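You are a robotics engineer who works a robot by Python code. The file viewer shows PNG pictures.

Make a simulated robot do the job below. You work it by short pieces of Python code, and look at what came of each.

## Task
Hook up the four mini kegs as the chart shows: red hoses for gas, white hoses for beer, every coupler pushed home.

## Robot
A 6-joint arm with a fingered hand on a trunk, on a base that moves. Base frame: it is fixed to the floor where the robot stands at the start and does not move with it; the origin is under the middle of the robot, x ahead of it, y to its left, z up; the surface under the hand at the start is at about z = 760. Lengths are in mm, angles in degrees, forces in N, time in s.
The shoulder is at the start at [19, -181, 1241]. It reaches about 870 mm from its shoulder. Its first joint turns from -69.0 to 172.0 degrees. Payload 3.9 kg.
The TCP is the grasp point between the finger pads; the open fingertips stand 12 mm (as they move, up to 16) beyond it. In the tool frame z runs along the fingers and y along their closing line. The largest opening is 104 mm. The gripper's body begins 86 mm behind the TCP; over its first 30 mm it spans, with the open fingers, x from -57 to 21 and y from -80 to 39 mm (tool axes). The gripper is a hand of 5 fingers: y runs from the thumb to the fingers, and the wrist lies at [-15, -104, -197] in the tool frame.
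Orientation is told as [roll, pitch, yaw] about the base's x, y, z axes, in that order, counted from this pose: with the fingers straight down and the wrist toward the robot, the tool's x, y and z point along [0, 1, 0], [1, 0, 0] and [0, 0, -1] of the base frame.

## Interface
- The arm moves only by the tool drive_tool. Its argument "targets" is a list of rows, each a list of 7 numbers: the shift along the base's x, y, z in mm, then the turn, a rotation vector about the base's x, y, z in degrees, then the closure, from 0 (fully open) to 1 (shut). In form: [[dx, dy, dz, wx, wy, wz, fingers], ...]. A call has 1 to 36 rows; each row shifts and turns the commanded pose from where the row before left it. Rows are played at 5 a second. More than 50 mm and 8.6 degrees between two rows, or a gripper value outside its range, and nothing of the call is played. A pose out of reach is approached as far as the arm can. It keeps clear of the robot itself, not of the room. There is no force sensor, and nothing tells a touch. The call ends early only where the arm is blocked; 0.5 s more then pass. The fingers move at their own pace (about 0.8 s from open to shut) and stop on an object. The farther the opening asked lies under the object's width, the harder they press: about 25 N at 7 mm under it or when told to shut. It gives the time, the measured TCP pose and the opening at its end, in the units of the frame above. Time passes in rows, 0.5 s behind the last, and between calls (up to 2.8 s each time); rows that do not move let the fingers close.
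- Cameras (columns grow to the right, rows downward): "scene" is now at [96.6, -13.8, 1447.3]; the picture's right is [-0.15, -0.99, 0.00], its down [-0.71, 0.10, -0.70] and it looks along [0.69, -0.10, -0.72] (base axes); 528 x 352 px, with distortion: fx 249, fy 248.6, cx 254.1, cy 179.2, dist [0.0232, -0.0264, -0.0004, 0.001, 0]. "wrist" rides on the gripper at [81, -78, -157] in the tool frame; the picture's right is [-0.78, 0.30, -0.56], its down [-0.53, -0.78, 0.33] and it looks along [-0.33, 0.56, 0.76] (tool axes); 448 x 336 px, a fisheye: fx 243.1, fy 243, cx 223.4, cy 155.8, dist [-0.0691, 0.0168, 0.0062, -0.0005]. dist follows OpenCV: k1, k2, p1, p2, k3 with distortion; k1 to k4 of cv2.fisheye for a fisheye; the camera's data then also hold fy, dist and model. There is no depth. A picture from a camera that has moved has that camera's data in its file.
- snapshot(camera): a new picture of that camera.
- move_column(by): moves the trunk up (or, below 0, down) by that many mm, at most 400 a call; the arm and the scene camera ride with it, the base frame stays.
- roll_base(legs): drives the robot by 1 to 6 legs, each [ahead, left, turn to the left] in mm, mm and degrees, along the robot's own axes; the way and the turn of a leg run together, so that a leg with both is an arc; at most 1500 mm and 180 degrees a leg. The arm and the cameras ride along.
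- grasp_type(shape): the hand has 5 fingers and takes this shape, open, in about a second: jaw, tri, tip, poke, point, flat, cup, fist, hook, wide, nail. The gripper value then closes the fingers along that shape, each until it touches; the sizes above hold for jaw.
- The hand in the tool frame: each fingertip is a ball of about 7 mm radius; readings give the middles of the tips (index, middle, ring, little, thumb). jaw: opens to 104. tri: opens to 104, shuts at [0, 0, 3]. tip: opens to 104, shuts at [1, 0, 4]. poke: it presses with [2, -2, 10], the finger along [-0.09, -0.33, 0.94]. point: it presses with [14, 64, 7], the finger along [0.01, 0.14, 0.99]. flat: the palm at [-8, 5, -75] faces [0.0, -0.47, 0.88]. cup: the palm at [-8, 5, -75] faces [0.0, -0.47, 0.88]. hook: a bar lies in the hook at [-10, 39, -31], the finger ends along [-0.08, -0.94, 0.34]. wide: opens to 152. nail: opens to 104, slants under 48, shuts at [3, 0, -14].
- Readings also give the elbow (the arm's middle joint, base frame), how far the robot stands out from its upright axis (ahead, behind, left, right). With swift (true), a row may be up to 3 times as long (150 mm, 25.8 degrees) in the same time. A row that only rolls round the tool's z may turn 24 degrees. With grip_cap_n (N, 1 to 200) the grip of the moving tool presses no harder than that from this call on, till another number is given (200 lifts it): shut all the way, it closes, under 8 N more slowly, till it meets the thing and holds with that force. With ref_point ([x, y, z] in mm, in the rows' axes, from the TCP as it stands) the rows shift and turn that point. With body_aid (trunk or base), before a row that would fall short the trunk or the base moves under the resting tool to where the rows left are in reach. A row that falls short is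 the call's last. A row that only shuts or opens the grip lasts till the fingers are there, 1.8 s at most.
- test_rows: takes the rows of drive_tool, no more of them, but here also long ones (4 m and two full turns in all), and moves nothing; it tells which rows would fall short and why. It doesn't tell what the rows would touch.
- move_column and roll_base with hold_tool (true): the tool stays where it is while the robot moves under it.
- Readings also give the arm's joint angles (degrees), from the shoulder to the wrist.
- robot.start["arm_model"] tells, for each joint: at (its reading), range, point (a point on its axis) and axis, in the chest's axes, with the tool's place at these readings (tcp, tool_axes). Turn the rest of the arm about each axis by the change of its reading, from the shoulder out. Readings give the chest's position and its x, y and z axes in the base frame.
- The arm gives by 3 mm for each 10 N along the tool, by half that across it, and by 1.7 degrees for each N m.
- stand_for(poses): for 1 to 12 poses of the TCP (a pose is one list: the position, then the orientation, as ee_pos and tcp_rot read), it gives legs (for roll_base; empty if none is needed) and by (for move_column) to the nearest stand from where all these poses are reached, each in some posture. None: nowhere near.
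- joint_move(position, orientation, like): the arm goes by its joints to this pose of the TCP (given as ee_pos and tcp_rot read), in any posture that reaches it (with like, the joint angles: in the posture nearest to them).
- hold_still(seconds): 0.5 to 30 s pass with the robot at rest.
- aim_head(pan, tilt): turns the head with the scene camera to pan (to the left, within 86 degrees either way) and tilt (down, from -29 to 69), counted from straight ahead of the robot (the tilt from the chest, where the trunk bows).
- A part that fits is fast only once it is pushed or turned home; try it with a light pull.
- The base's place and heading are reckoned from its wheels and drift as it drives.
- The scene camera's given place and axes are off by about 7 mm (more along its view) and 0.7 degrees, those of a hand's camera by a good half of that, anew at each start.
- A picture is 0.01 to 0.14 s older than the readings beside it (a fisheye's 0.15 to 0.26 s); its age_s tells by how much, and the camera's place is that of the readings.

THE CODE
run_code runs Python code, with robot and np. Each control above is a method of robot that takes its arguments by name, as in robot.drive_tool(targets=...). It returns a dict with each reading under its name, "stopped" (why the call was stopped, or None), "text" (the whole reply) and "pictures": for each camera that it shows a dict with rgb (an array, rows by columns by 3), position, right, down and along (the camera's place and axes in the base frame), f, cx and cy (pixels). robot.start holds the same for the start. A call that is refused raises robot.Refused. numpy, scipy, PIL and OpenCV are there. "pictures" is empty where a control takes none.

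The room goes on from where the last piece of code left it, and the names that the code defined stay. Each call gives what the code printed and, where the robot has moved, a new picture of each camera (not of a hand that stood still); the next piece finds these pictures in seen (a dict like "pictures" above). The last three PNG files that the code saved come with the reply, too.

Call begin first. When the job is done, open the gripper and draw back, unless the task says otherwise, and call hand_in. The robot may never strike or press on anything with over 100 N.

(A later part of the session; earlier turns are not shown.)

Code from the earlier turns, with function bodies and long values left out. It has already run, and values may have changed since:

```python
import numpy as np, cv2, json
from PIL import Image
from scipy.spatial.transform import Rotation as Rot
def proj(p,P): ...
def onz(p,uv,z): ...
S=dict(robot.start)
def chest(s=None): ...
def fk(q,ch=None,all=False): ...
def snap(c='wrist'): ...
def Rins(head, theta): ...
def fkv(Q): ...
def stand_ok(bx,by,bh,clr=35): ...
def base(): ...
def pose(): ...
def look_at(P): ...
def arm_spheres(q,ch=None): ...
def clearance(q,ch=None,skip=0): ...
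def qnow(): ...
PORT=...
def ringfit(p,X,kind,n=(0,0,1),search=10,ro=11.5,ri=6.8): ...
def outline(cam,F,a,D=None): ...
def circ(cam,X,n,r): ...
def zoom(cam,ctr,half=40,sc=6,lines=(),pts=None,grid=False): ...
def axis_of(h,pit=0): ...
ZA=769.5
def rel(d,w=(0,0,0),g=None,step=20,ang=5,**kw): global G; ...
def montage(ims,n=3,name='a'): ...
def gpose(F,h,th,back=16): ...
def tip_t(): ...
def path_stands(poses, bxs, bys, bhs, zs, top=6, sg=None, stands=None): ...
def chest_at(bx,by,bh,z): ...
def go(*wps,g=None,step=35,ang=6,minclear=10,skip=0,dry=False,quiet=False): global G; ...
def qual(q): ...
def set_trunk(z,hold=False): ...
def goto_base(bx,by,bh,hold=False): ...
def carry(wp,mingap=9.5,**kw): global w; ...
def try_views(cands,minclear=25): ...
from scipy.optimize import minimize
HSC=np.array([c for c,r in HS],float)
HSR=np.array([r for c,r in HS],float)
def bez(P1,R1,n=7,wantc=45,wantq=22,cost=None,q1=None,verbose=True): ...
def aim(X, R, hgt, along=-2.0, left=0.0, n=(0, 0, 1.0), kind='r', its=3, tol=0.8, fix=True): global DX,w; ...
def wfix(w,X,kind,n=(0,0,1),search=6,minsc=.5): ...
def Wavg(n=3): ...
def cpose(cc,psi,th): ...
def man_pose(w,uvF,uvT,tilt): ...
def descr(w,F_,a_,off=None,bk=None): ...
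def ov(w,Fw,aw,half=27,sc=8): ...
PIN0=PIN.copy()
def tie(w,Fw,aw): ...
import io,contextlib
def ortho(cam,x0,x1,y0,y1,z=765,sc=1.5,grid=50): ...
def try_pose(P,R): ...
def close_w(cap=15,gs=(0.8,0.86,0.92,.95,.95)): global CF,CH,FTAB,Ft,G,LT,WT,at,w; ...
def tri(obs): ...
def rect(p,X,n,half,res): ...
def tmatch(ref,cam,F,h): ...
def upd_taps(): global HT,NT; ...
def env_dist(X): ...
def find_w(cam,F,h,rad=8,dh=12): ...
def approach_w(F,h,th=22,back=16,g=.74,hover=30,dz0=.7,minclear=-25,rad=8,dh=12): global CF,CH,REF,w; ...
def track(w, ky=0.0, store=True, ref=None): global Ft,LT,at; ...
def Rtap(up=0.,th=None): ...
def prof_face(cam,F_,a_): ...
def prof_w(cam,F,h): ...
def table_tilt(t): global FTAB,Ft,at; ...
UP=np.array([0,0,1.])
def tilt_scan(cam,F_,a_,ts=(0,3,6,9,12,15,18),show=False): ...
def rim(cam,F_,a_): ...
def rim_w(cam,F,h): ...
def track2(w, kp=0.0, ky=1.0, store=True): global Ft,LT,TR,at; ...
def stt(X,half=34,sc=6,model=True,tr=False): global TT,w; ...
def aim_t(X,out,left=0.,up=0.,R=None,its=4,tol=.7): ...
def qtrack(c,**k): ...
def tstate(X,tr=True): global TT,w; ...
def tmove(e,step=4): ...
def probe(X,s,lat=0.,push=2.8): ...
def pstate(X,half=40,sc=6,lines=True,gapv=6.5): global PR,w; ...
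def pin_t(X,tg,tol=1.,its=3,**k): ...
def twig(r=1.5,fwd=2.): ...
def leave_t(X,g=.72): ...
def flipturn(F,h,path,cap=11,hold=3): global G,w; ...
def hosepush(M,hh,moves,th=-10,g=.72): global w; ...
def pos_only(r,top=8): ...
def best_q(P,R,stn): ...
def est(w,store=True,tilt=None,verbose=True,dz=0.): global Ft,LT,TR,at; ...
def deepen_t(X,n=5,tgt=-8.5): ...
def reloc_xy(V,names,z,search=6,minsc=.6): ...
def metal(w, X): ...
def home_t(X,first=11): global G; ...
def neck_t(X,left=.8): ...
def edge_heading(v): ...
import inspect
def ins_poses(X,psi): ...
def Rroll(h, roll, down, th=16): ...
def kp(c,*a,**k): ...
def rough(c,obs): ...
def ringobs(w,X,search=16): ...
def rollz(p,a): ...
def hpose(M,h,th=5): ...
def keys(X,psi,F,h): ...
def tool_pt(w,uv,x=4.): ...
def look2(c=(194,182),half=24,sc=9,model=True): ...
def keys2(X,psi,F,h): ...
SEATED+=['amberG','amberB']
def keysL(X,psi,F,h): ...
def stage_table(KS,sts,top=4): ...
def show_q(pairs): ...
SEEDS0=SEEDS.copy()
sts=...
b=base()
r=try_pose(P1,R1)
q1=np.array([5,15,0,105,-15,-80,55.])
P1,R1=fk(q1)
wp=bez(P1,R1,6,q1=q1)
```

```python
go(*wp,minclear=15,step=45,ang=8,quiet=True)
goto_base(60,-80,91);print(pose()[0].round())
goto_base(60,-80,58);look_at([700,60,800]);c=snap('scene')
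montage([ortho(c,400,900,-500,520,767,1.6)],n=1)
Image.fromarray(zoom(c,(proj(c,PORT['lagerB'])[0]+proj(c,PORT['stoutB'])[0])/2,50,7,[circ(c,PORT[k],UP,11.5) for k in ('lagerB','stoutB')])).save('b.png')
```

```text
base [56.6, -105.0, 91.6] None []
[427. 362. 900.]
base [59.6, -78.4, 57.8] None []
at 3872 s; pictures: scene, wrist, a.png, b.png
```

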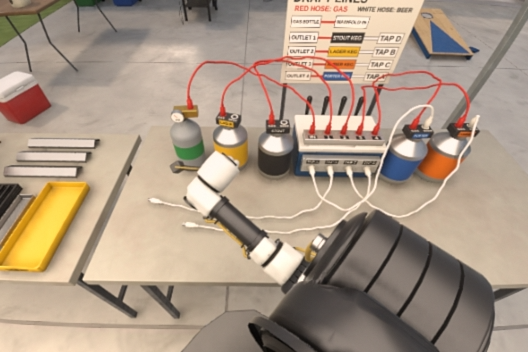

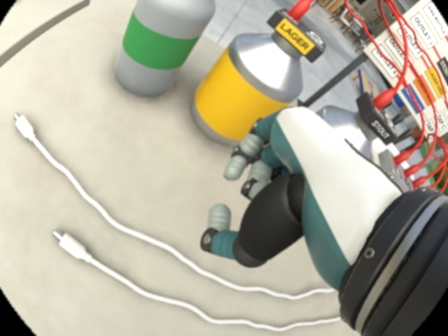

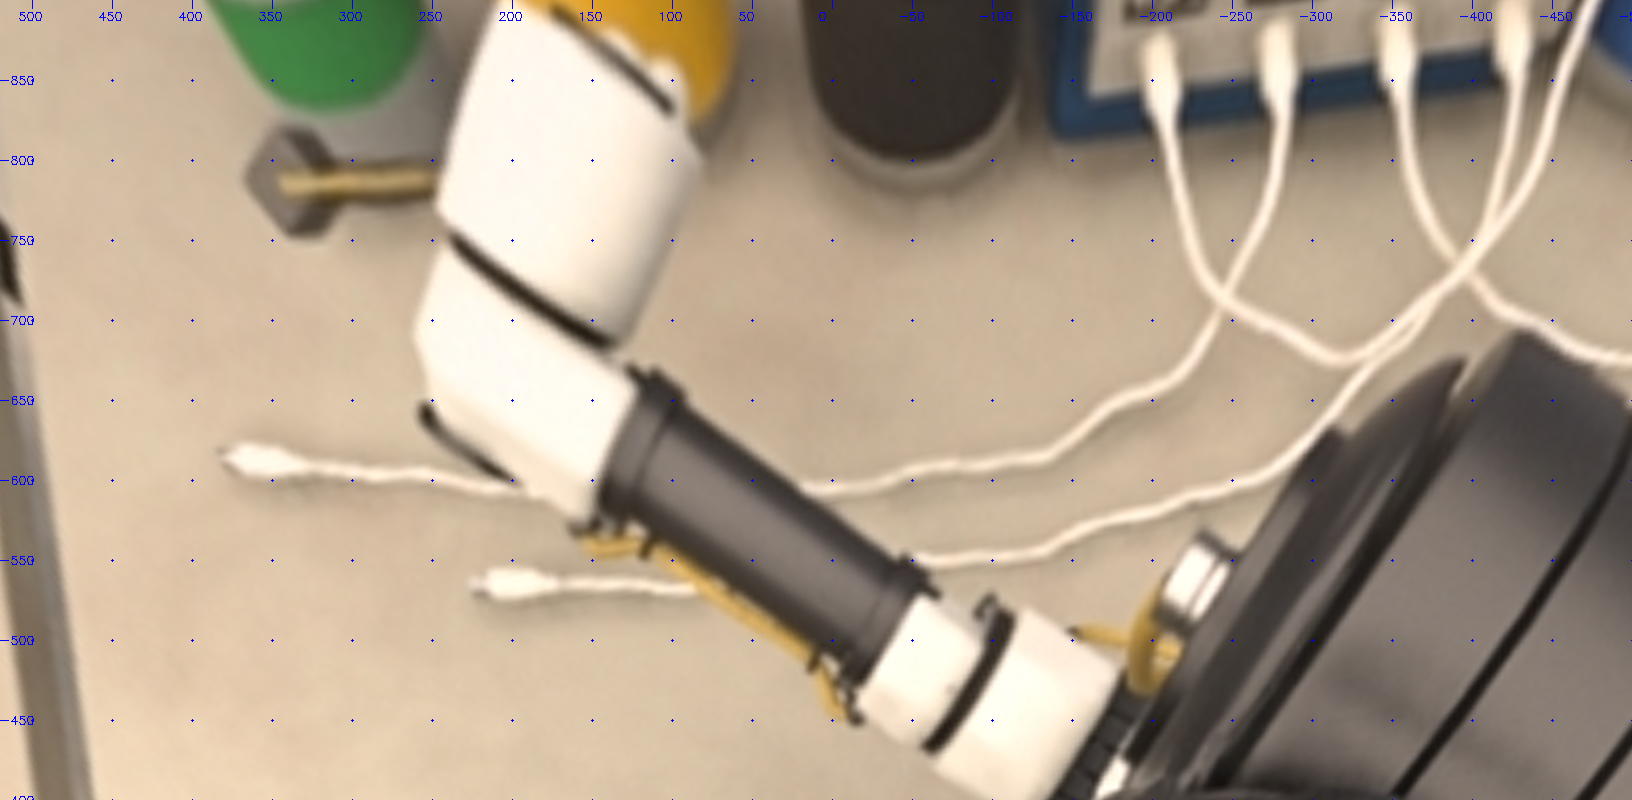

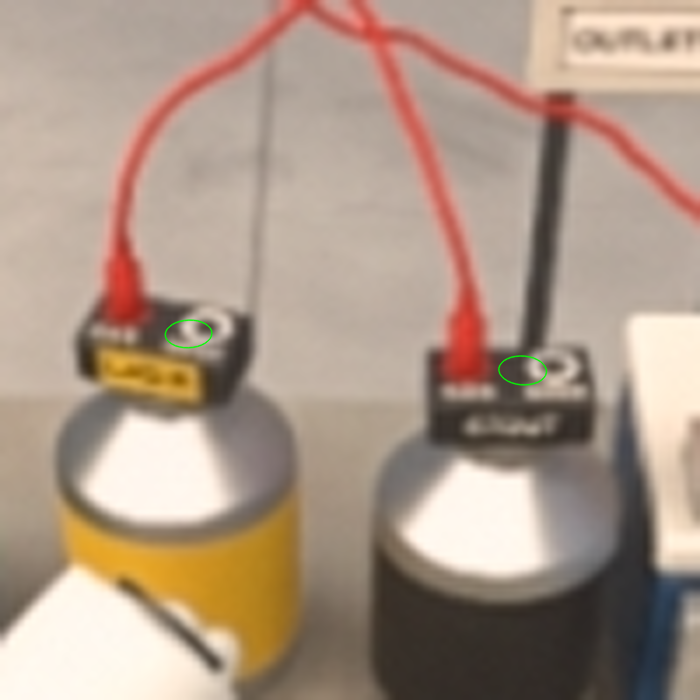

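```python
p0=(proj(c,PORT['lagerB'])[0]+proj(c,PORT['stoutB'])[0])/2-50
rough(c,{'lagerB':tuple(p0+np.array([207,327])/7-.5),'stoutB':tuple(p0+np.array([552,368])/7-.5)})
w=Wavg(2);F0=onz(w,(61,238),ZA)[0];print(F0);FD,hD,sc=find_w(w,F0,90,6,12)
F0=onz(w,(19,120),ZA)[0];print(F0)
X=PORT['stoutB'];print(X,PORT['lagerB'])
sts=[(bx,by,bh,z) for bx in (-50,0,50,100,150) for by in range(-450,50,50) for bh in (36,44,52,60,68) for z in (1040,1080,1120,1160) if stand_ok(bx,by,bh)]
for F_ in (FD,np.array([600,70,ZA])):
    KL=keysL(X,22,F_,hD);print(F_)
    with contextlib.redirect_stdout(io.StringIO()) as f: r=path_stands(KL,0,0,0,0,sg=-1,stands=sts)
    if not r: print(f.getvalue())
    print(*[x for x in r if x[3][5]<0][:4],sep='\n')
```

```text
rough [  6.3 -12.   -0.2] [ 0.8  0.4 -0.8 -0.2 -0.1]
[535.72228914 202.44019458 769.5       ]
  find_w [535.4 201.8 769.5] 86.4 0.81 -> [536.  201.2 769.5] 90.7 0.31 0.84
[613.63497948 355.32722534 769.5       ]
[848.56098785 -69.9927832  987.80295136] [853.81029832  95.85737594 987.38660639]
[535.95924986 201.22774584 769.5       ]
(15, (0, -350, 60, 1040), [61, -11, 0, 57, -35, -79, 69], [68, 48, 0, 72, 54, -65, -90])
(14, (-50, -250, 52, 1040), [55, -11, 0, 70, -31, -81, 58], [81, 44, 0, 54, 59, -69, -108])
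(14, (-50, -350, 60, 1040), [67, -6, 0, 47, -31, -74, 70], [84, 44, 0, 47, 52, -64, -107])
(13, (0, -400, 60, 1040), [73, -12, 0, 33, -37, -70, 79], [75, 39, 0, 64, 46, -65, -93])
[600.   70.  769.5]
(22, (50, -450, 68, 1040), [53, 1, 0, 75, -27, -87, 66], [62, 48, 0, 80, 45, -64, -78])
(20, (100, -450, 68, 1080), [46, -5, 0, 75, -33, -84, 70], [47, 49, 0, 93, 41, -60, -66])
(19, (100, -450, 68, 1040), [49, -5, 0, 81, -33, -90, 66], [54, 50, 0, 94, 42, -66, -66])
(18, (0, -300, 52, 1040), [46, -4, 0, 88, -24, -88, 51], [71, 40, 0, 72, 54, -69, -94])
at 3872 s; pictures: scene, wrist
```

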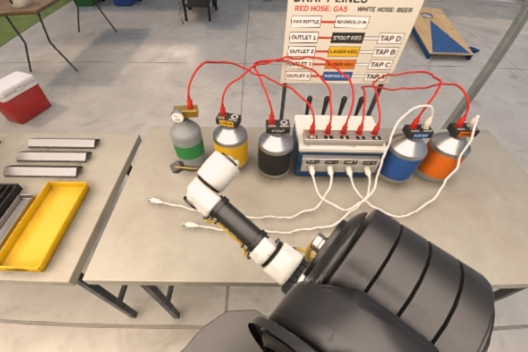

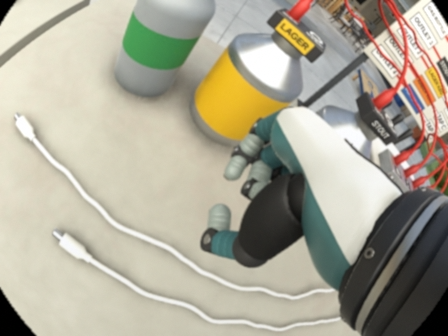

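```python
def keysL(X,psi,F,h):
    m=lambda t,z:np.r_[F[:2]+(X[:2]+[-120,10]-F[:2])*t,z]
    return [gpose(F,h,16),kp(m(.14,815),h,-26,6),kp(m(.33,868),h+3,-60,16),kp(m(.58,925),h+8,-92,36),kp(m(.85,988),psi+84,-104,62),cpose(X+[-70,-12,48],psi,8),cpose(X+[-10,-3,45],psi,25),cpose(X+[0,0,28],psi+4,24)]
KL=keysL(X,22,FD,hD)
sts=[(bx,by,bh,z) for bx in (-25,0,25,50,75) for by in range(-425,-200,25) for bh in (52,56,60,64) for z in (1020,1050,1080) if stand_ok(bx,by,bh)]
with contextlib.redirect_stdout(io.StringIO()) as f: r=path_stands(KL,0,0,0,0,sg=-1,stands=sts)
r=[x for x in r if x[3][5]<0];print(*r[:6],sep='\n')
s1=r[0][1];show_q([(k,s1) for k in KL])
for k in (0,3,5,7):
    q=best_q(*KL[k],s1)[1];Xs,rs=arm_spheres(q,chest_at(*s1));print(k,Xs[-6:].round().astype(int).tolist(),rs[-6:])
```

```text
(15, (25, -400, 64, 1020), [68, -11, 0, 50, -36, -80, 74], [68, 50, 0, 76, 56, -66, -88])
[537. 187. 754.] (25, -400, 64, 1020) 17 [68, -11, 0, 50, -36, -80, 74] (-1, 'table', 2)
[570. 164. 802.] (25, -400, 64, 1020) 15 [62, -12, 0, 55, -63, -71, 70] (34, 'table', 5)
[613. 115. 861.] (25, -400, 64, 1020) 21 [47, -6, 0, 72, -85, -49, 63] (2, 'table', 26)
[662.  53. 925.] (25, -400, 64, 1020) 17 [35, 18, 0, 88, -79, -17, 52] (-76, 'table', 23)
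[712. -13. 989.] (25, -400, 64, 1020) 22 [30, 50, 0, 109, 25, -23, -36] (-2, 'table', 19)
[ 792.  -76. 1037.] (25, -400, 64, 1020) 22 [40, 63, 0, 104, 42, -44, -61] (49, 'stout', 2)
[ 852.  -67. 1029.] (25, -400, 64, 1020) 35 [69, 49, 0, 80, 49, -70, -81] (10, 'c_stoutG', 3)
[ 862.  -63. 1013.] (25, -400, 64, 1020) 34 [68, 50, 0, 76, 56, -66, -88] (3, 'c_stoutG', 3)
0 [[321, -45, 853], [321, -45, 853], [349, -5, 875], [377, 36, 896], [405, 76, 918], [433, 117, 940]] [58 48 48 48 48 48]
3 [[431, -249, 744], [431, -249, 744], [449, -210, 777], [466, -171, 810], [483, -132, 843], [501, -94, 876]] [58 48 48 48 48 48]
5 [[571, -387, 940], [571, -387, 940], [591, -352, 975], [612, -316, 1009], [632, -281, 1044], [652, -245, 1079]] [58 48 48 48 48 48]
7 [[603, -312, 972], [603, -312, 972], [640, -293, 1006], [677, -273, 1039], [714, -253, 1073], [751, -233, 1107]] [58 48 48 48 48 48]
at 3872 s; pictures: none, as the robot has not moved
```

```python
from scipy.special import comb
import time
def clear_s(Q,ch):
    c,C=ch;p,r,pts,_=fkv(Q);p=c+p@C.T;r=C@r;pts=c+pts@C.T
    Xs=[p[:,None]+np.einsum('nij,kj->nki',r,HSC)];Rr=list(HSR)
    for a,b,rr in [(1,2,60),(2,3,58),(3,4,48)]:
        for t in np.linspace(0,1,4): Xs.append((pts[:,a]*(1-t)+pts[:,b]*t)[:,None]);Rr.append(rr)
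    Xs=np.concatenate(Xs,1);D=np.min(list(env_dist(Xs.reshape(-1,3)).values()),0).reshape(Xs.shape[:2])-np.array(Rr)
    return D.min(1),p,r
def hose_load(p,r,anchor,pit=16):
    p_=np.radians(pit);n=r@np.array([-np.sin(p_),0,np.cos(p_)]);a=r@np.array([np.cos(p_),0,np.sin(p_)])
    d=np.c_[np.array(anchor)-p[:,:2],np.zeros(len(p))];d/=np.linalg.norm(d,axis=1)[:,None]
    u=-UP*.75+d*.66;u=u-a*(u*a).sum(1)[:,None];mag=np.linalg.norm(u,axis=1)+1e-6;load=np.clip((p[:,2]-770)/200,.1,1)
    return (u*n).sum(1)/mag*load,(u*r[:,:,1]).sum(1)/mag*load
def opt_carry(q0,q1,ch,anchor,nc=3,x0=None,it=60):
    t=np.linspace(0,1,26)[:,None];m=np.array([1,1,0,1,1,1,1.]);N=nc+1
    Bz=lambda t:[comb(N,i)*t**i*(1-t)**(N-i) for i in range(1,N)]
    def path(x,t=t): return q0+(q1-q0)*t+sum(b*x[7*i:7*i+7]*m for i,b in enumerate(Bz(t)))
    c0=clear_s(np.array([q0,q1]),ch)[0];want=np.minimum(30,np.minimum(c0[0]+t[:,0]*150,c0[1]+(1-t[:,0])*200))
    def f(x):
        Q=path(x);cl,p,r=clear_s(Q,ch);ql=qual(Q);fl,yl=hose_load(p,r,anchor)
        L=np.linalg.norm(np.diff(p,axis=0),axis=1);A=np.degrees(Rot.from_matrix(r[1:]@r[:-1].transpose(0,2,1)).magnitude())
        return (np.maximum(want-cl,0)**2).sum()*.08+(np.maximum(18-ql,0)**2).sum()*.3+(L**2).sum()*.002+(A**2).sum()*.02+(x**2).sum()*.0005+250*(np.maximum(fl+.05,0)**2).sum()+.01*(np.maximum(p[:,2]-1045,0)**2).sum()
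    o=minimize(f,np.zeros(7*nc) if x0 is None else x0,method='L-BFGS-B',options={'maxiter':it,'eps':.05})
    Q=path(o.x);cl,p,r=clear_s(Q,ch);fl,yl=hose_load(p,r,anchor)
    return dict(cost=o.fun,clear=cl[3:].min(),qual=qual(Q).min(),flop=fl.max(),x=o.x,path=lambda n:path(o.x,np.linspace(0,1,n+1)[1:,None]),ch=ch)
AN=(580,-220)
P0l=(KL[0][0]+[0,0,14],KL[0][1]);res=[];t0=time.time()
for s in [(bx,by,bh,z) for bx in (20,90) for by,bh in ((-350,60),(-250,52),(-150,44),(-80,36),(-250,62),(-150,54)) for z in (1130,1200)]:
    if not stand_ok(*s[:3]): continue
    a=best_q(*P0l,s);b=best_q(*KL[5],s);c_=best_q(*KL[7],s)
    if min(a[0],b[0],c_[0])<8: continue
    o=opt_carry(a[1],b[1],chest_at(*s),AN,it=30);res.append((o['cost'],s,o));print(s,int(a[0]),int(b[0]),int(c_[0]),{k:round(float(o[k]),2) for k in ('cost','clear','qual','flop')})
    if time.time()-t0>100: break
print(time.time()-t0)
```

```text
(20, -350, 60, 1130) 16 28 35 {'cost': 94.86, 'clear': 26.56, 'qual': 16.42, 'flop': 0.1}
(20, -250, 52, 1130) 10 20 33 {'cost': 113.14, 'clear': 27.7, 'qual': 10.31, 'flop': 0.1}
(20, -250, 52, 1200) 12 21 37 {'cost': 97.45, 'clear': 28.47, 'qual': 12.88, 'flop': 0.1}
(20, -150, 44, 1200) 8 19 37 {'cost': 122.09, 'clear': 27.99, 'qual': 8.63, 'flop': 0.1}
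(90, -350, 60, 1130) 8 25 30 {'cost': 124.18, 'clear': 27.48, 'qual': 8.94, 'flop': 0.1}
(90, -350, 60, 1200) 11 27 36 {'cost': 108.2, 'clear': 27.22, 'qual': 11.64, 'flop': 0.1}
27.019967794418335
at 3872 s; pictures: none, as the robot has not moved
```

```python
def show_path(o,n=10,anchor=AN):
    Q=o['path'](n);cl,p,r=clear_s(Q,o['ch']);fl,yl=hose_load(p,r,anchor)
    for q,a,b,c_,f_,y_ in zip(Q,p,r,cl,fl,yl): print(a.round(),'x',b[:,0].round(2),'z',b[:,2].round(2),q.round().astype(int).tolist(),'cl',round(c_),'flop %.2f yaw %.2f'%(f_,y_))
res=[]
for s in [(20,-330,60,1170),(20,-300,58,1200),(0,-300,58,1170),(20,-350,66,1170),(20,-330,64,1200),(-20,-300,58,1200),(40,-380,68,1180)]:
    a=best_q(*P0l,s);b=best_q(*KL[5],s);c_=best_q(*KL[7],s);g=best_q(*KL[0],s)
    if min(a[0],b[0],c_[0])<8: print(s,'no');continue
    o=opt_carry(a[1],b[1],chest_at(*s),AN,it=40);res.append((o['cost'],s,o));print(s,int(g[0]),int(a[0]),int(b[0]),int(c_[0]),{k:round(float(o[k]),2) for k in ('cost','clear','qual','flop')})
res.sort(key=lambda x:x[0]);print(res[0][1]);show_path(res[0][2])
```

```text
(20, -330, 60, 1170) 17 17 22 33 {'cost': 85.85, 'clear': 27.74, 'qual': 17.66, 'flop': 0.1}
(20, -300, 58, 1200) 17 17 18 34 {'cost': 88.41, 'clear': 26.96, 'qual': 17.15, 'flop': 0.1}
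(0, -300, 58, 1170) 18 18 20 34 {'cost': 85.93, 'clear': 27.1, 'qual': 17.47, 'flop': 0.1}
(20, -350, 66, 1170) no
(20, -330, 64, 1200) 14 18 8 27 {'cost': 119.1, 'clear': 27.08, 'qual': 8.09, 'flop': 0.1}
(-20, -300, 58, 1200) 6 11 21 33 {'cost': 102.96, 'clear': 28.33, 'qual': 11.35, 'flop': 0.1}
(40, -380, 68, 1180) 5 9 11 25 {'cost': 121.34, 'clear': 27.49, 'qual': 9.9, 'flop': 0.1}
(20, -330, 60, 1170)
[601. 163. 790.] x [-0.45  0.88  0.17] z [ 0.22  0.3  -0.93] [42, -4, 0, 55, -38, -44, 55] cl 27 flop 0.08 yaw -0.06
[642. 119. 801.] x [-0.66  0.74 -0.11] z [ 0.45  0.28 -0.85] [34, 3, 0, 65, -34, -31, 33] cl 29 flop 0.08 yaw -0.14
[672.  71. 810.] x [-0.7   0.6  -0.39] z [ 0.63  0.25 -0.74] [27, 9, 0, 72, -28, -23, 14] cl 33 flop 0.05 yaw -0.19
[696.  29. 825.] x [-0.65  0.47 -0.6 ] z [ 0.75  0.24 -0.61] [22, 15, 0, 78, -21, -19, -2] cl 30 flop 0.00 yaw -0.28
[717.  -3. 851.] x [-0.56  0.36 -0.75] z [ 0.83  0.24 -0.5 ] [18, 21, 0, 84, -12, -18, -16] cl 39 flop -0.10 yaw -0.39
[736. -26. 887.] x [-0.47  0.27 -0.84] z [ 0.88  0.25 -0.41] [16, 28, 0, 89, -3, -19, -28] cl 43 flop -0.27 yaw -0.52
[750. -39. 931.] x [-0.38  0.19 -0.9 ] z [ 0.9   0.28 -0.32] [15, 34, 0, 94, 6, -21, -38] cl 36 flop -0.53 yaw -0.61
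[759. -47. 976.] x [-0.3   0.11 -0.95] z [ 0.91  0.32 -0.25] [15, 41, 0, 98, 16, -23, -46] cl 53 flop -0.80 yaw -0.60
[ 770.  -57. 1014.] x [-0.21  0.03 -0.98] z [ 0.92  0.35 -0.19] [15, 49, 0, 100, 26, -24, -54] cl 48 flop -0.91 yaw -0.41
[ 792.  -76. 1037.] x [-0.13 -0.05 -0.99] z [ 0.92  0.37 -0.14] [14, 57, 0, 99, 35, -22, -62] cl 49 flop -0.98 yaw -0.18
at 3872 s; pictures: none, as the robot has not moved
```

```python
goto_base(20,-330,60);set_trunk(1170,hold=True);look_at([720,0,850]);print(pose()[0].round(),qnow().round())
P1,R1=cpose(X+[0,0,75]-axis_of(14)*55,14,32);r=try_pose(P1,R1);print(r)
wp=bez(P1,R1,6,q1=r[1],verbose=False);go(*wp,minclear=15,step=45,ang=8)
V=[Wavg(2)];OB=[ringobs(V[0],X,22)];Xr=ringfit(V[0],X,'w',(0,0,1),22)[2]
montage([zoom(V[0],proj(V[0],Xr)[0],40,6,[circ(V[0],Xr,UP,11.5)])],n=1)
```

```text
base [17.6, -329.3, 60.1] None []
trunk 1168.6 None []
[ 579. -126.  900.] [  17.   23.    0.  123.   -6. -105.   51.]
(np.float64(32.29637759736604), array([ 37.73373838,  52.115136  ,   0.        ,  93.23357262,
        45.92080923, -59.91733932, -62.15550161]))
bez clear 47.0 qual 15.0
go 16 {'ok': True, 'margin': 15, 'clear': (48, 'c_stoutG', 0), 'dq': 11, 'q': [37, 53, 0, 93, 47, -60, -62]}
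  ring [146.2 194.6] 0.86 [843.7 -75.8 987.8]
at 3885 s; pictures: scene, wrist, a.png
```

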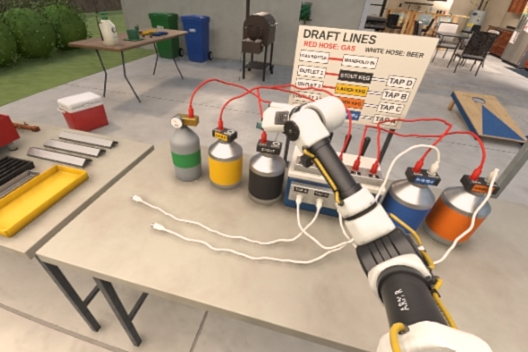

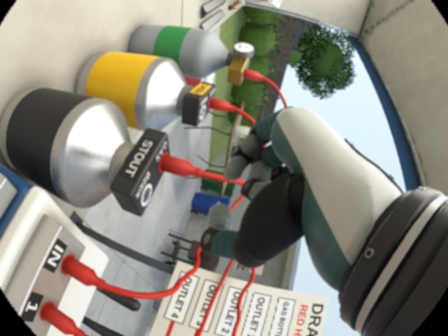

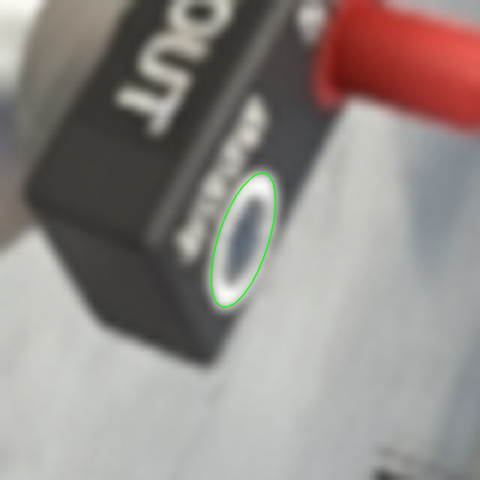

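```python
X0=PORT['stoutB'].copy();X=Xr
V+=try_views([cpose(X+[0,0,80]-axis_of(0)*65+[0,-5,0],5,55),cpose(X+[0,0,60]-axis_of(26)*38,26,31)],minclear=10)
OB=[ringobs(v,X,6) for v in V];Xn,e=tri(OB);print(Xn,e)
d=Xn-X0;d[2]=0
for k in PORT: PORT[k]=PORT[k]+d
X=PORT['stoutB']=Xn
F0=FD+d;P1,R1=gpose(F0,hD,14);P1=P1+[0,0,40];r=try_pose(P1,R1);print(r)
wp=bez(P1,R1,7,q1=r[1],verbose=False,wantc=40,wantq=16);go(*wp,minclear=12,step=45,ang=8);w=Wavg(2)
F,h,sc=find_w(w,F0,hD,12,6)
montage([zoom(v,proj(v,Xn)[0],30,7,[circ(v,Xn,UP,11.5),circ(v,PORT['stoutG'],UP,11.5)]) for v in V],n=3)
```

```text
ring [146.2 194.6] 0.86 [843.6 -75.8 987.8]
  ring [177.9 215.1] 0.92 [845.2 -75.  987.8]
  ring [158.5 188.5] 0.88 [841.9 -77.8 987.8]
[845.65478364 -74.44467651 986.74400939] [np.float64(0.1), np.float64(0.5), np.float64(0.8)]
(np.float64(17.24262448345027), array([ 51.55329215, -10.75737552,   0.        ,  46.1847575 ,
       -38.34562627, -68.1062706 ,  76.89545527]))
bez clear 39.0 qual 17.0
go 20 {'ok': True, 'margin': 12, 'clear': (39, 'c_stoutG', 0), 'dq': 12, 'q': [51, -11, 0, 47, -38, -68, 76]}
  find_w [535.2 204.3 769.5] 88.3 0.94 -> [535.5 204.7 769.5] 90.4 0.23 0.91
at 3894 s; pictures: scene, wrist, a.png
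```

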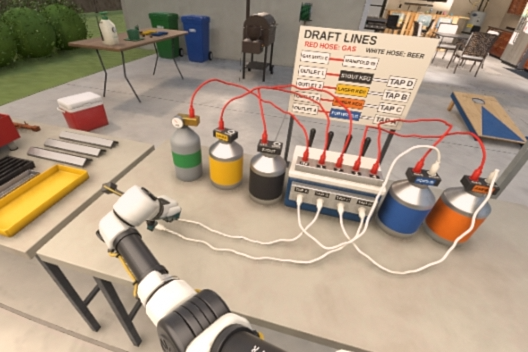

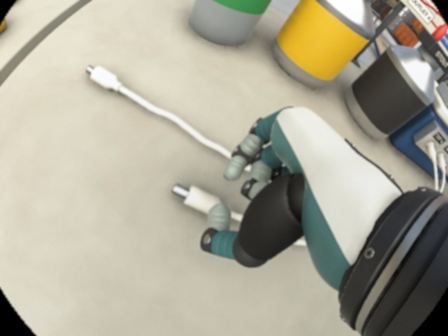

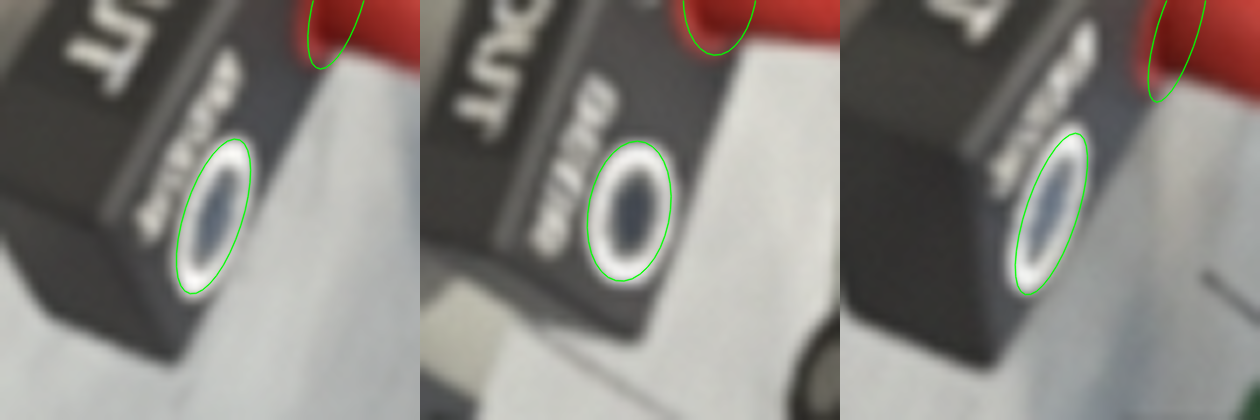

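```python
PIN=PIN0.copy()
ims,ok=approach_w(F,h,th=16,rad=2,dh=6,minclear=-5,hover=24,dz0=.3);print(ok,qnow().round())
montage(ims,n=3)
```

```text
find_w [533.6 204.6 769.5] 88.5 0.96 -> [533.8 205.  769.5] 90.6 0.23 0.83
  match [534.3 205.  769.5] 91.0 0.99
  match [535.3 205.5 769.5] 92.6 0.99
  rest [-0.3  0.5 -0.2]
True [ 50. -10.   0.  41. -40. -61.  82.]
at 3899 s; pictures: scene, wrist, a.png
```

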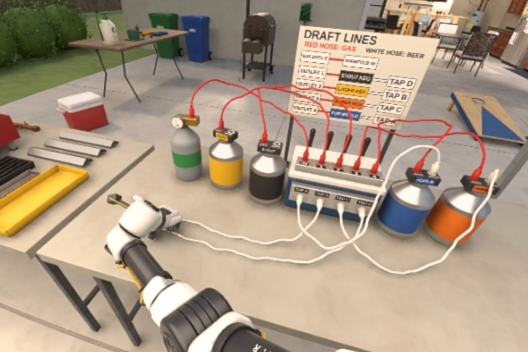

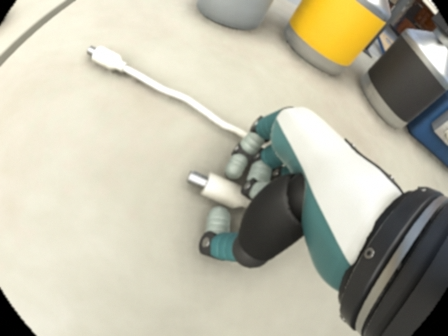

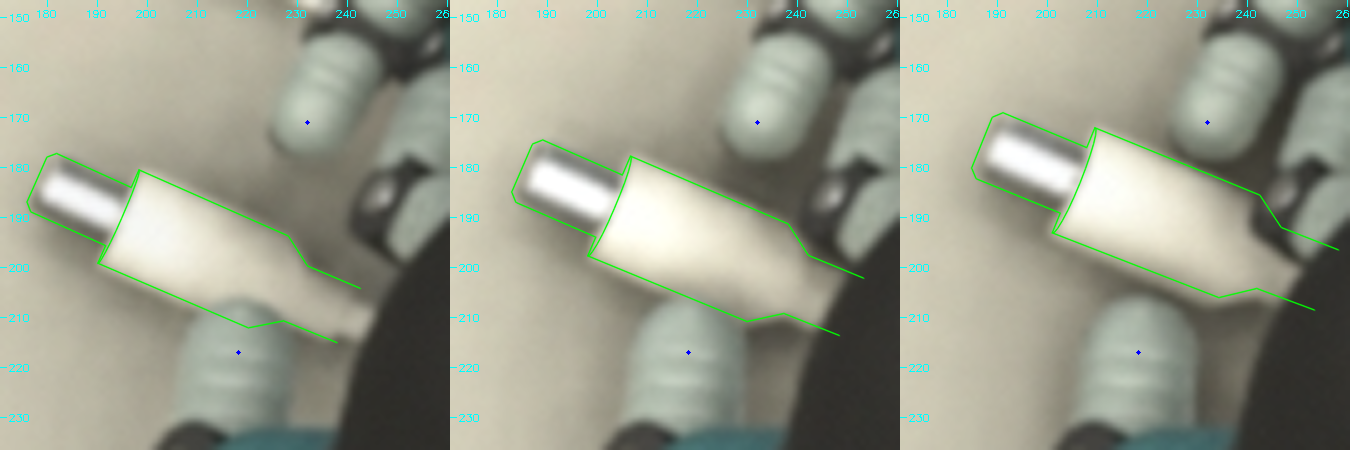

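```python
ims=[cv2.resize(close_w(16),(420,420))]
rel(np.array([0,0,20.])-axis_of(h)*8,step=6)
PSI=24;KL=keysL(X,PSI,F,h);b=try_pose(*KL[5]);print(b[0])
o=opt_carry(qnow(),b[1],chest(),AN,it=50);print({k:round(float(o[k]),2) for k in ('cost','clear','qual','flop')});show_path(o)
cl,p_,r_=clear_s(o['path'](10),o['ch']);WP=list(zip(p_,r_))
ims+=carry(WP[:3],mingap=10.5)
montage(ims,n=4)
```

```text
closed [18.9 -0.4 -9.6] yaw -5.2 pitch 16.0 0.98 L 31.0 [[4.0, 13.3, -14.1], [1.9, -13.1, -16.1]] 12.6
18.52906854753721
{'cost': 85.44, 'clear': 28.13, 'qual': 17.8, 'flop': 0.1}
[591. 162. 791.] x [-0.44  0.88  0.16] z [ 0.22  0.27 -0.94] [41, -4, 0, 58, -38, -47, 53] cl 29 flop 0.08 yaw -0.06
[632. 122. 800.] x [-0.66  0.75 -0.11] z [ 0.45  0.26 -0.86] [33, 2, 0, 67, -34, -34, 32] cl 29 flop 0.08 yaw -0.13
[663.  76. 812.] x [-0.7   0.6  -0.39] z [ 0.63  0.25 -0.74] [26, 8, 0, 74, -29, -25, 14] cl 35 flop 0.06 yaw -0.20
[687.  33. 831.] x [-0.64  0.48 -0.6 ] z [ 0.75  0.25 -0.61] [20, 15, 0, 81, -21, -20, -1] cl 30 flop 0.01 yaw -0.30
[707.  -2. 857.] x [-0.56  0.37 -0.74] z [ 0.83  0.25 -0.5 ] [16, 22, 0, 86, -13, -18, -14] cl 38 flop -0.10 yaw -0.42
[725. -27. 889.] x [-0.47  0.27 -0.84] z [ 0.88  0.27 -0.4 ] [14, 29, 0, 92, -3, -19, -26] cl 50 flop -0.27 yaw -0.53
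[740. -42. 926.] x [-0.39  0.18 -0.91] z [ 0.9   0.29 -0.33] [12, 36, 0, 96, 7, -20, -36] cl 39 flop -0.51 yaw -0.59
[754. -53. 964.] x [-0.31  0.09 -0.95] z [ 0.91  0.32 -0.26] [12, 44, 0, 99, 17, -22, -45] cl 47 flop -0.79 yaw -0.57
[ 769.  -62. 1002.] x [-0.22  0.01 -0.98] z [ 0.91  0.36 -0.2 ] [12, 52, 0, 100, 28, -22, -54] cl 42 flop -0.92 yaw -0.38
[ 788.  -75. 1035.] x [-0.13 -0.05 -0.99] z [ 0.91  0.4  -0.14] [11, 61, 0, 99, 39, -19, -62] cl 48 flop -0.99 yaw -0.17
[590. 161. 793.] 12.6 [[4.0, 13.3, -14.1], [3.1, -13.5, -15.6]]
[632. 122. 799.] 12.6 [[4.0, 13.3, -14.1], [3.1, -13.5, -15.6]]
[663.  76. 811.] 12.6 [[4.0, 13.3, -14.1], [3.1, -13.5, -15.6]]
at 3910 s; pictures: scene, wrist, a.png
```

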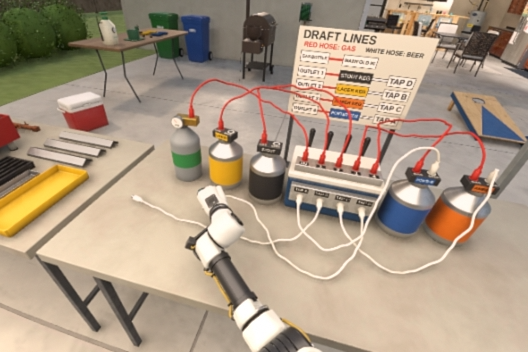

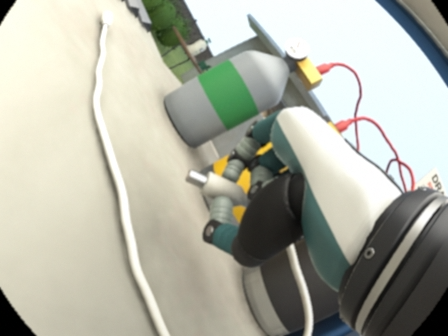

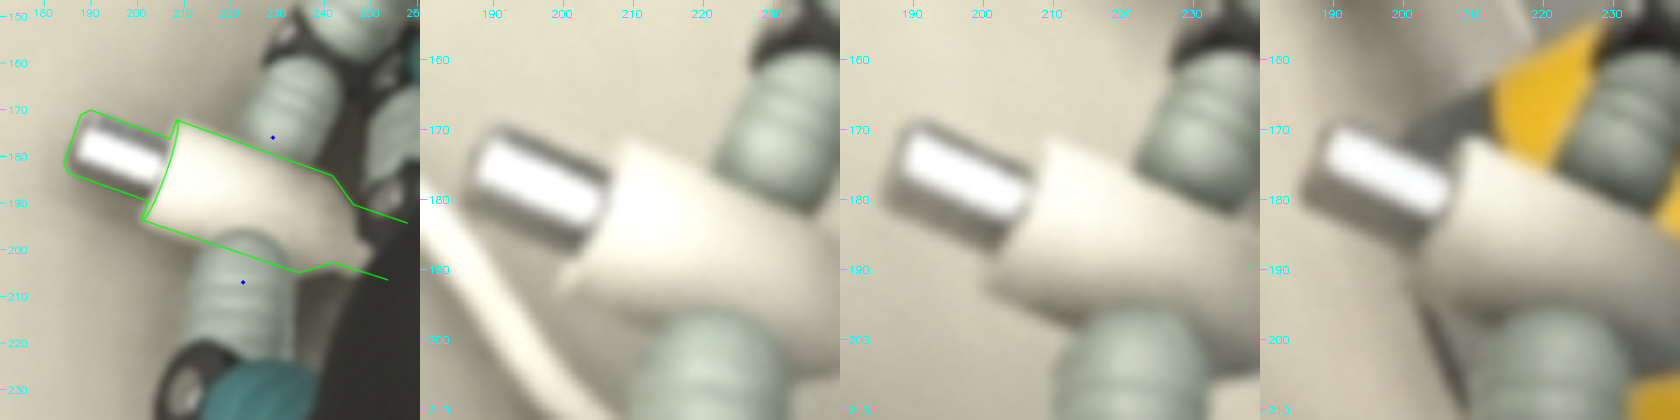

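```python
ims=carry(WP[3:7],mingap=11)
montage(ims,n=4)
```

```text
[687.  34. 832.] 12.9 [[2.9, 12.7, -14.7], [3.3, -13.6, -15.0]]
[707.  -1. 858.] 12.9 [[2.8, 12.5, -15.0], [3.3, -13.6, -15.0]]
[726. -26. 889.] 12.9 [[2.8, 12.5, -15.0], [3.3, -13.6, -15.0]]
[738. -42. 927.] 12.9 [[2.8, 12.5, -15.0], [3.3, -13.6, -15.0]]
at 3918 s; pictures: scene, wrist, a.png
```

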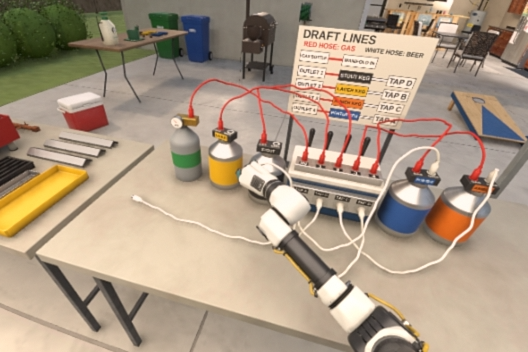

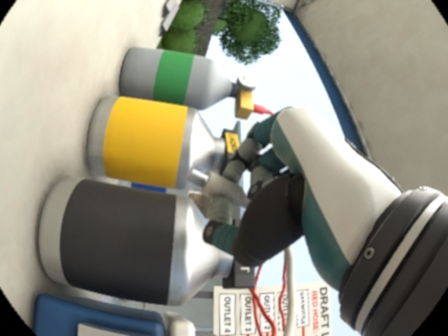

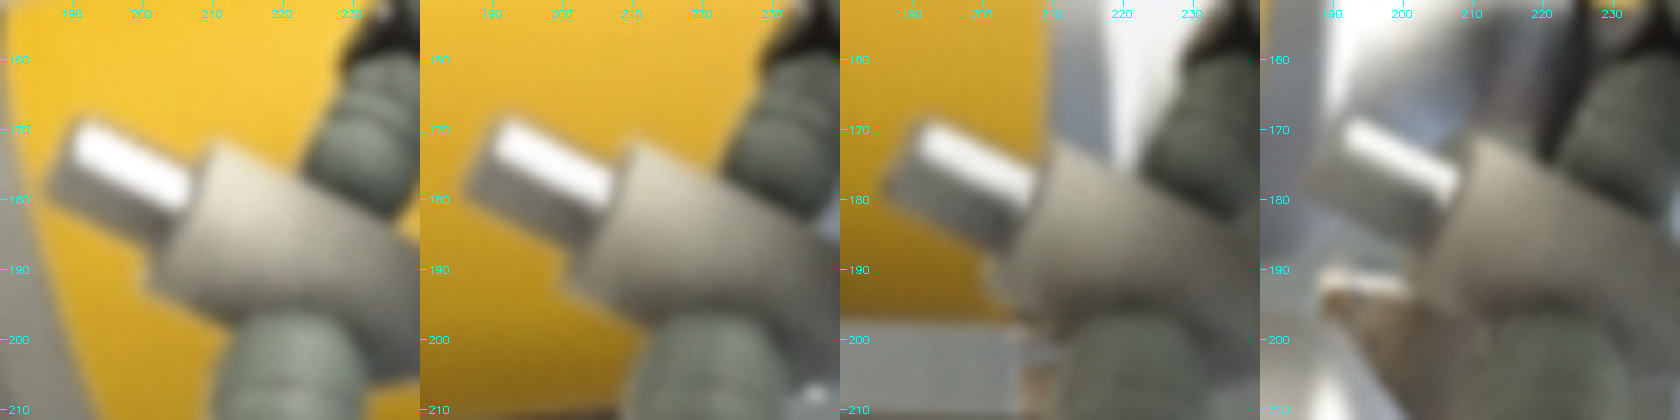

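```python
SEATED.remove('stoutG')
ims=carry(WP[7:],mingap=11)
if S['finger_gap']>11:
    R=Rins(PSI,27);P=X+[0,0,24]-axis_of(PSI)*14+axis_of(PSI-90)*3-R@tip_t();print(try_pose(P,R)[0])
    ims+=carry([(P,R)],minclear=0);w=Wavg(4);wk=w
    w2=wfix(w,X,'w');DX=w2['P']-w['P']
    Image.fromarray(zoom(w,(190,180),45,10,[circ(w,X-DX,UP,11.5)],None,True)).save('b.png')
montage(ims,n=4)
```

```text
[755. -53. 964.] 12.9 [[2.9, 11.6, -14.2], [1.8, -14.4, -15.0]]
[ 769.  -60. 1001.] 12.9 [[2.9, 11.6, -14.2], [1.8, -14.4, -15.0]]
[ 786.  -74. 1035.] 12.7 [[3.1, 13.7, -14.9], [3.5, -13.0, -16.0]]
31.91216741733604
[ 850.  -72. 1039.] 12.6 [[3.1, 13.7, -14.9], [3.5, -13.0, -16.0]]
   wrist ring [158.4 171.4] 0.84 [ 0.8 -1.  -0.6]
at 3928 s; pictures: scene, wrist, b.png, a.png
```

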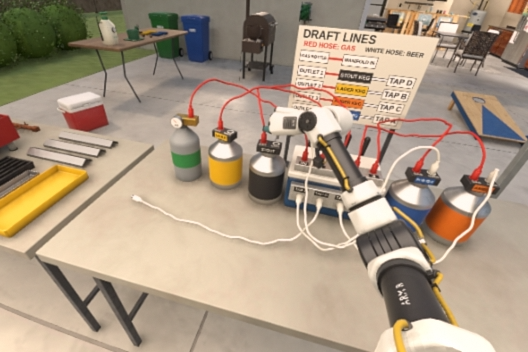

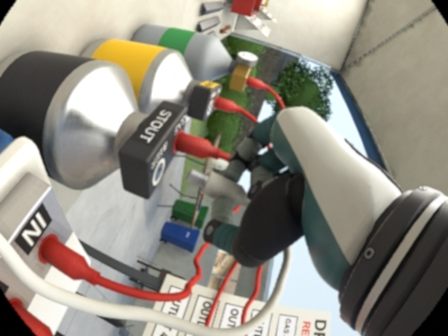

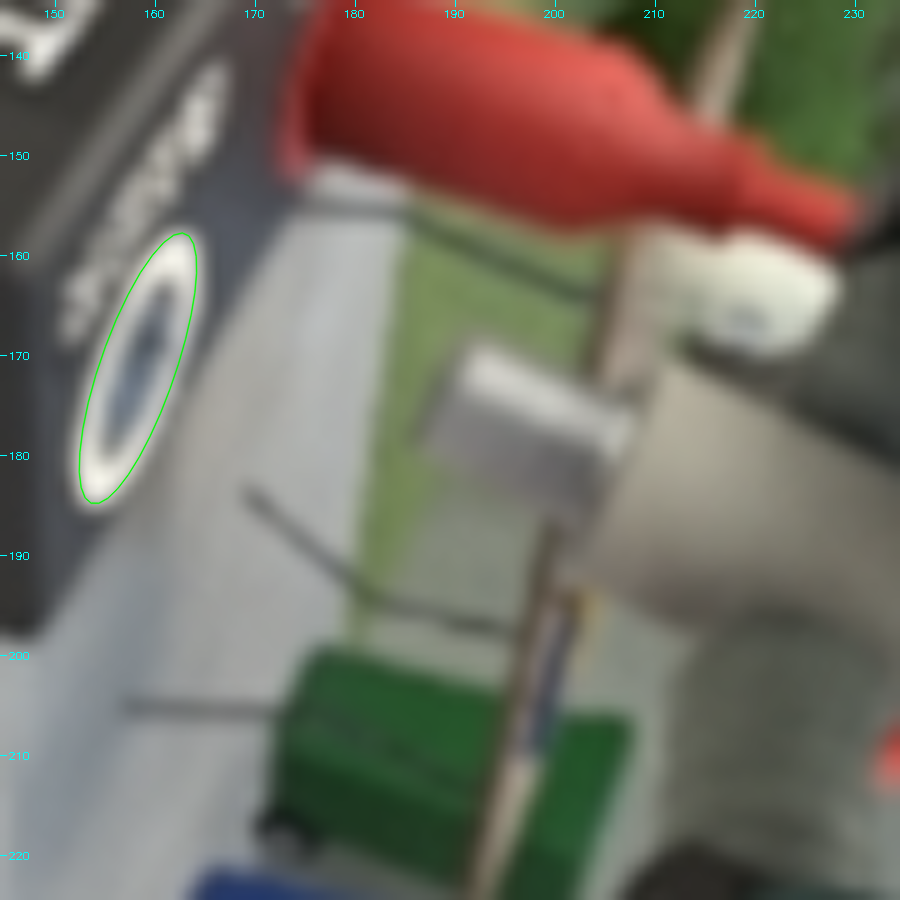

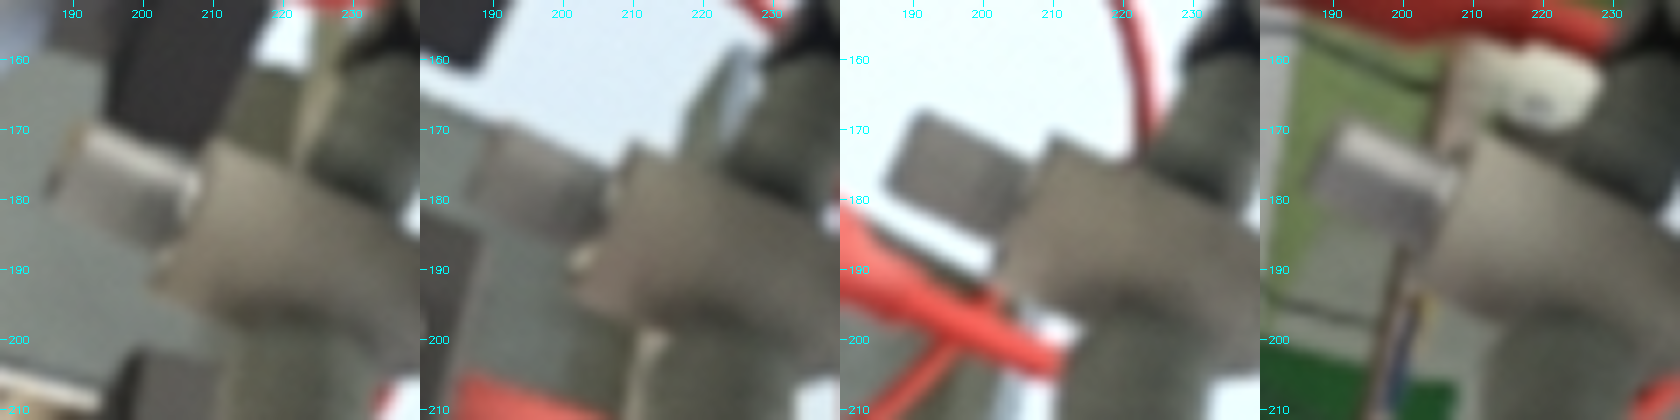

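```python
for t0 in (2,8,5):
    Fw,aw=man_pose(w,(205.9,181.4),(188.8,173.6),t0);q=tie(w,Fw,aw);descr(w,*q)
Ft,at=q[:2];PIN=Ft-at*q[3];LT=q[3]+14.5
im=ov(w,w['P']+w['R']@Ft,w['R']@at)
R=Rins(PSI,22);print(try_pose(X+[0,0,5]-R@tip_t(),R))
go((X-DX+[0,0,11]-axis_of(PSI)*3-R@tip_t(),R),step=6,ang=2.5,minclear=-20,quiet=True)
aim(X,R,4.5,along=-.7,left=-.2,fix=False,its=3,tol=.7)
montage([im,look2(),look2(model=False)],n=3)
```

```text
Ft [ 18.7   0.8 -10.4] yaw 1.9 pitch 19.3 tip [32.3  1.3 -5.6] off [ 0.1  0.4 -0.3] back 16.2
   Ft [ 19.3   0.1 -11.8] yaw -0.9 pitch 13.9 tip [33.3 -0.1 -8.3] off [ 0.1  0.4 -0.3] back 16.4
   Ft [ 19.    0.5 -11.1] yaw 0.5 pitch 16.6 tip [32.9  0.6 -6.9] off [ 0.1  0.4 -0.3] back 16.3
(np.float64(33.18138294468848), array([ 40.22851539,  51.13179673,   0.        ,  76.02364736,
        65.35925244, -45.49165325, -95.46762125]))
   tip err fwd 2.3 left -0.2 up -5.6
   tip err fwd 0.5 left -0.2 up -0.3
pinch fwd,left,up [ 1.6 -0.2 35.5] | model tip [-1.2 -0.   4.8] gap 12.5 idx [3.1, 13.7, -14.9] th [1.6, -13.3, -16.7]
pinch fwd,left,up [ 1.6 -0.2 35.4] | model tip [-1.2 -0.   4.8] gap 12.5 idx [3.1, 13.7, -14.9] th [1.6, -13.3, -16.7]
at 3935 s; pictures: scene, wrist, a.png
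```

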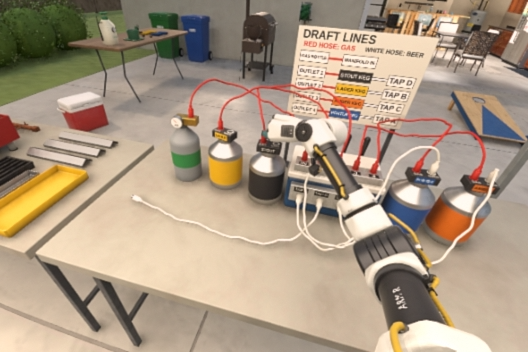

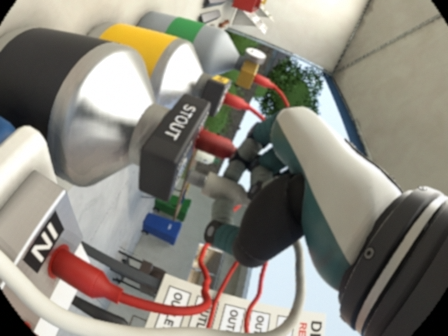

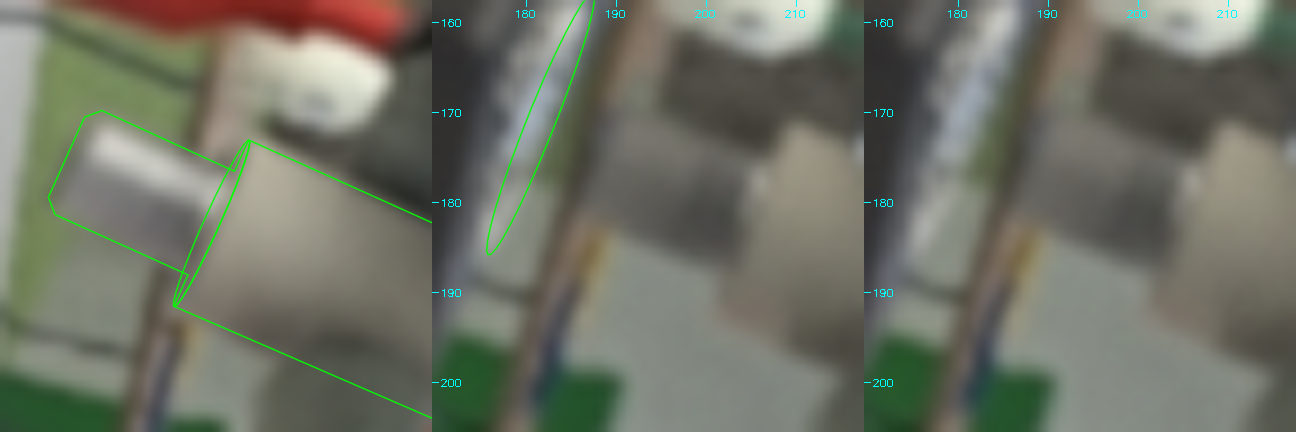

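```python
w=Wavg(5);wk=w
montage([zoom(w,(200,181),24,12,(),None,True),zoom(w,(200,181),24,12,outline(w,w['P']+w['R']@Ft,w['R']@at),None,True)],n=2)
```

```text
at 3935 s; pictures: scene, wrist, a.png
```

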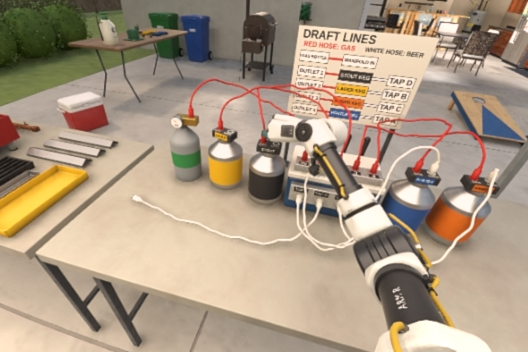

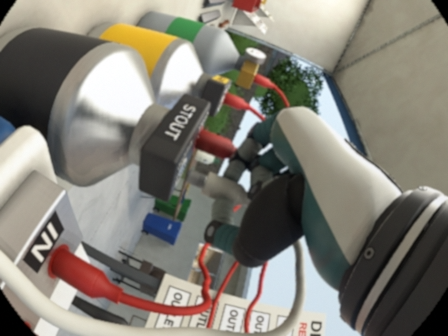

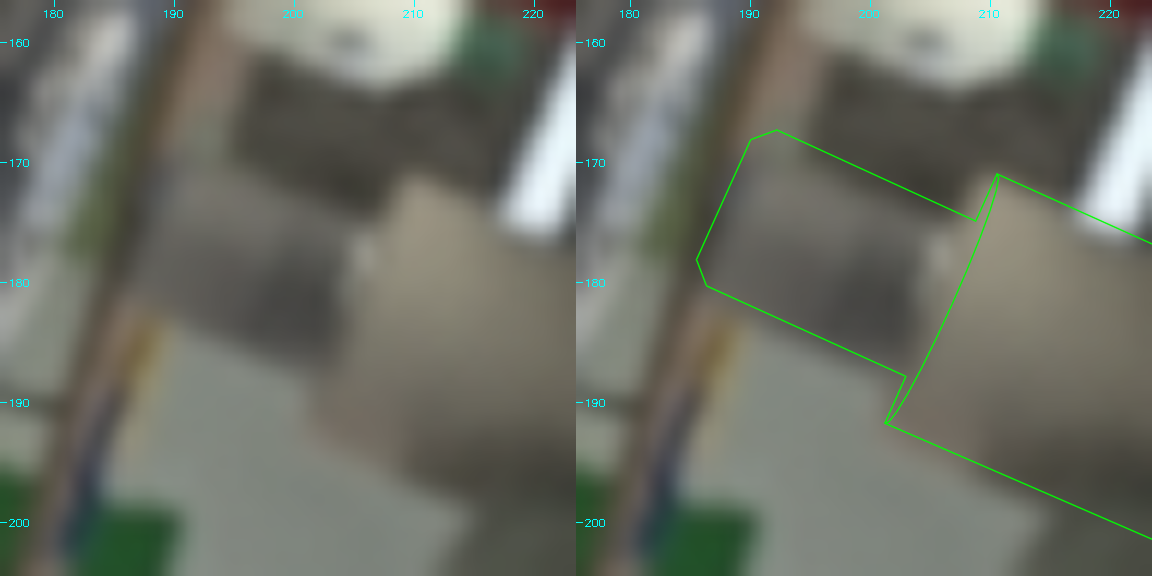

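```python
Fw,aw=man_pose(w,(204.9,182.3),(187.5,175.6),-1);q=tie(w,Fw,aw);descr(w,*q)
Ft,at=q[:2];PIN=Ft-at*q[3];LT=q[3]+14.5
R=Rins(PSI,24)
aim(X,R,4.5,along=-.7,left=-.2,fix=False,its=3,tol=.7)
ims=[look2(c=(198,180))]
for dz in (5.5,2.5):
    rel([0,0,-dz],step=3);ims.append(look2(model=False,c=(198,180)))
montage(ims,n=3)
```

```text
Ft [18.7  0.3 -9.3] yaw -0.1 pitch 23.4 tip [32.   0.3 -3.5] off [ 0.2  0.5 -0.5] back 17.6
   tip err fwd -2.9 left 0.1 up 0.2
   tip err fwd 1.3 left 0.3 up -1.6
   tip err fwd -0.9 left -0.8 up 1.3
   tip err fwd 0.5 left 1.1 up -1.7
pinch fwd,left,up [-1.  -1.2 38.4] | model tip [-1.2 -1.3  6.3] gap 12.5 idx [3.1, 13.7, -14.9] th [1.6, -13.3, -16.7]
pinch fwd,left,up [-1.4 -0.3 31.7] | model tip [-1.6 -0.4 -0.5] gap 12.5 idx [3.1, 13.7, -14.9] th [1.6, -13.3, -16.7]
pinch fwd,left,up [ 0.  -1.  29.6] | model tip [-0.2 -1.  -2.5] gap 12.5 idx [3.1, 13.7, -14.9] th [1.6, -13.3, -16.7]
at 3944 s; pictures: scene, wrist, a.png
```

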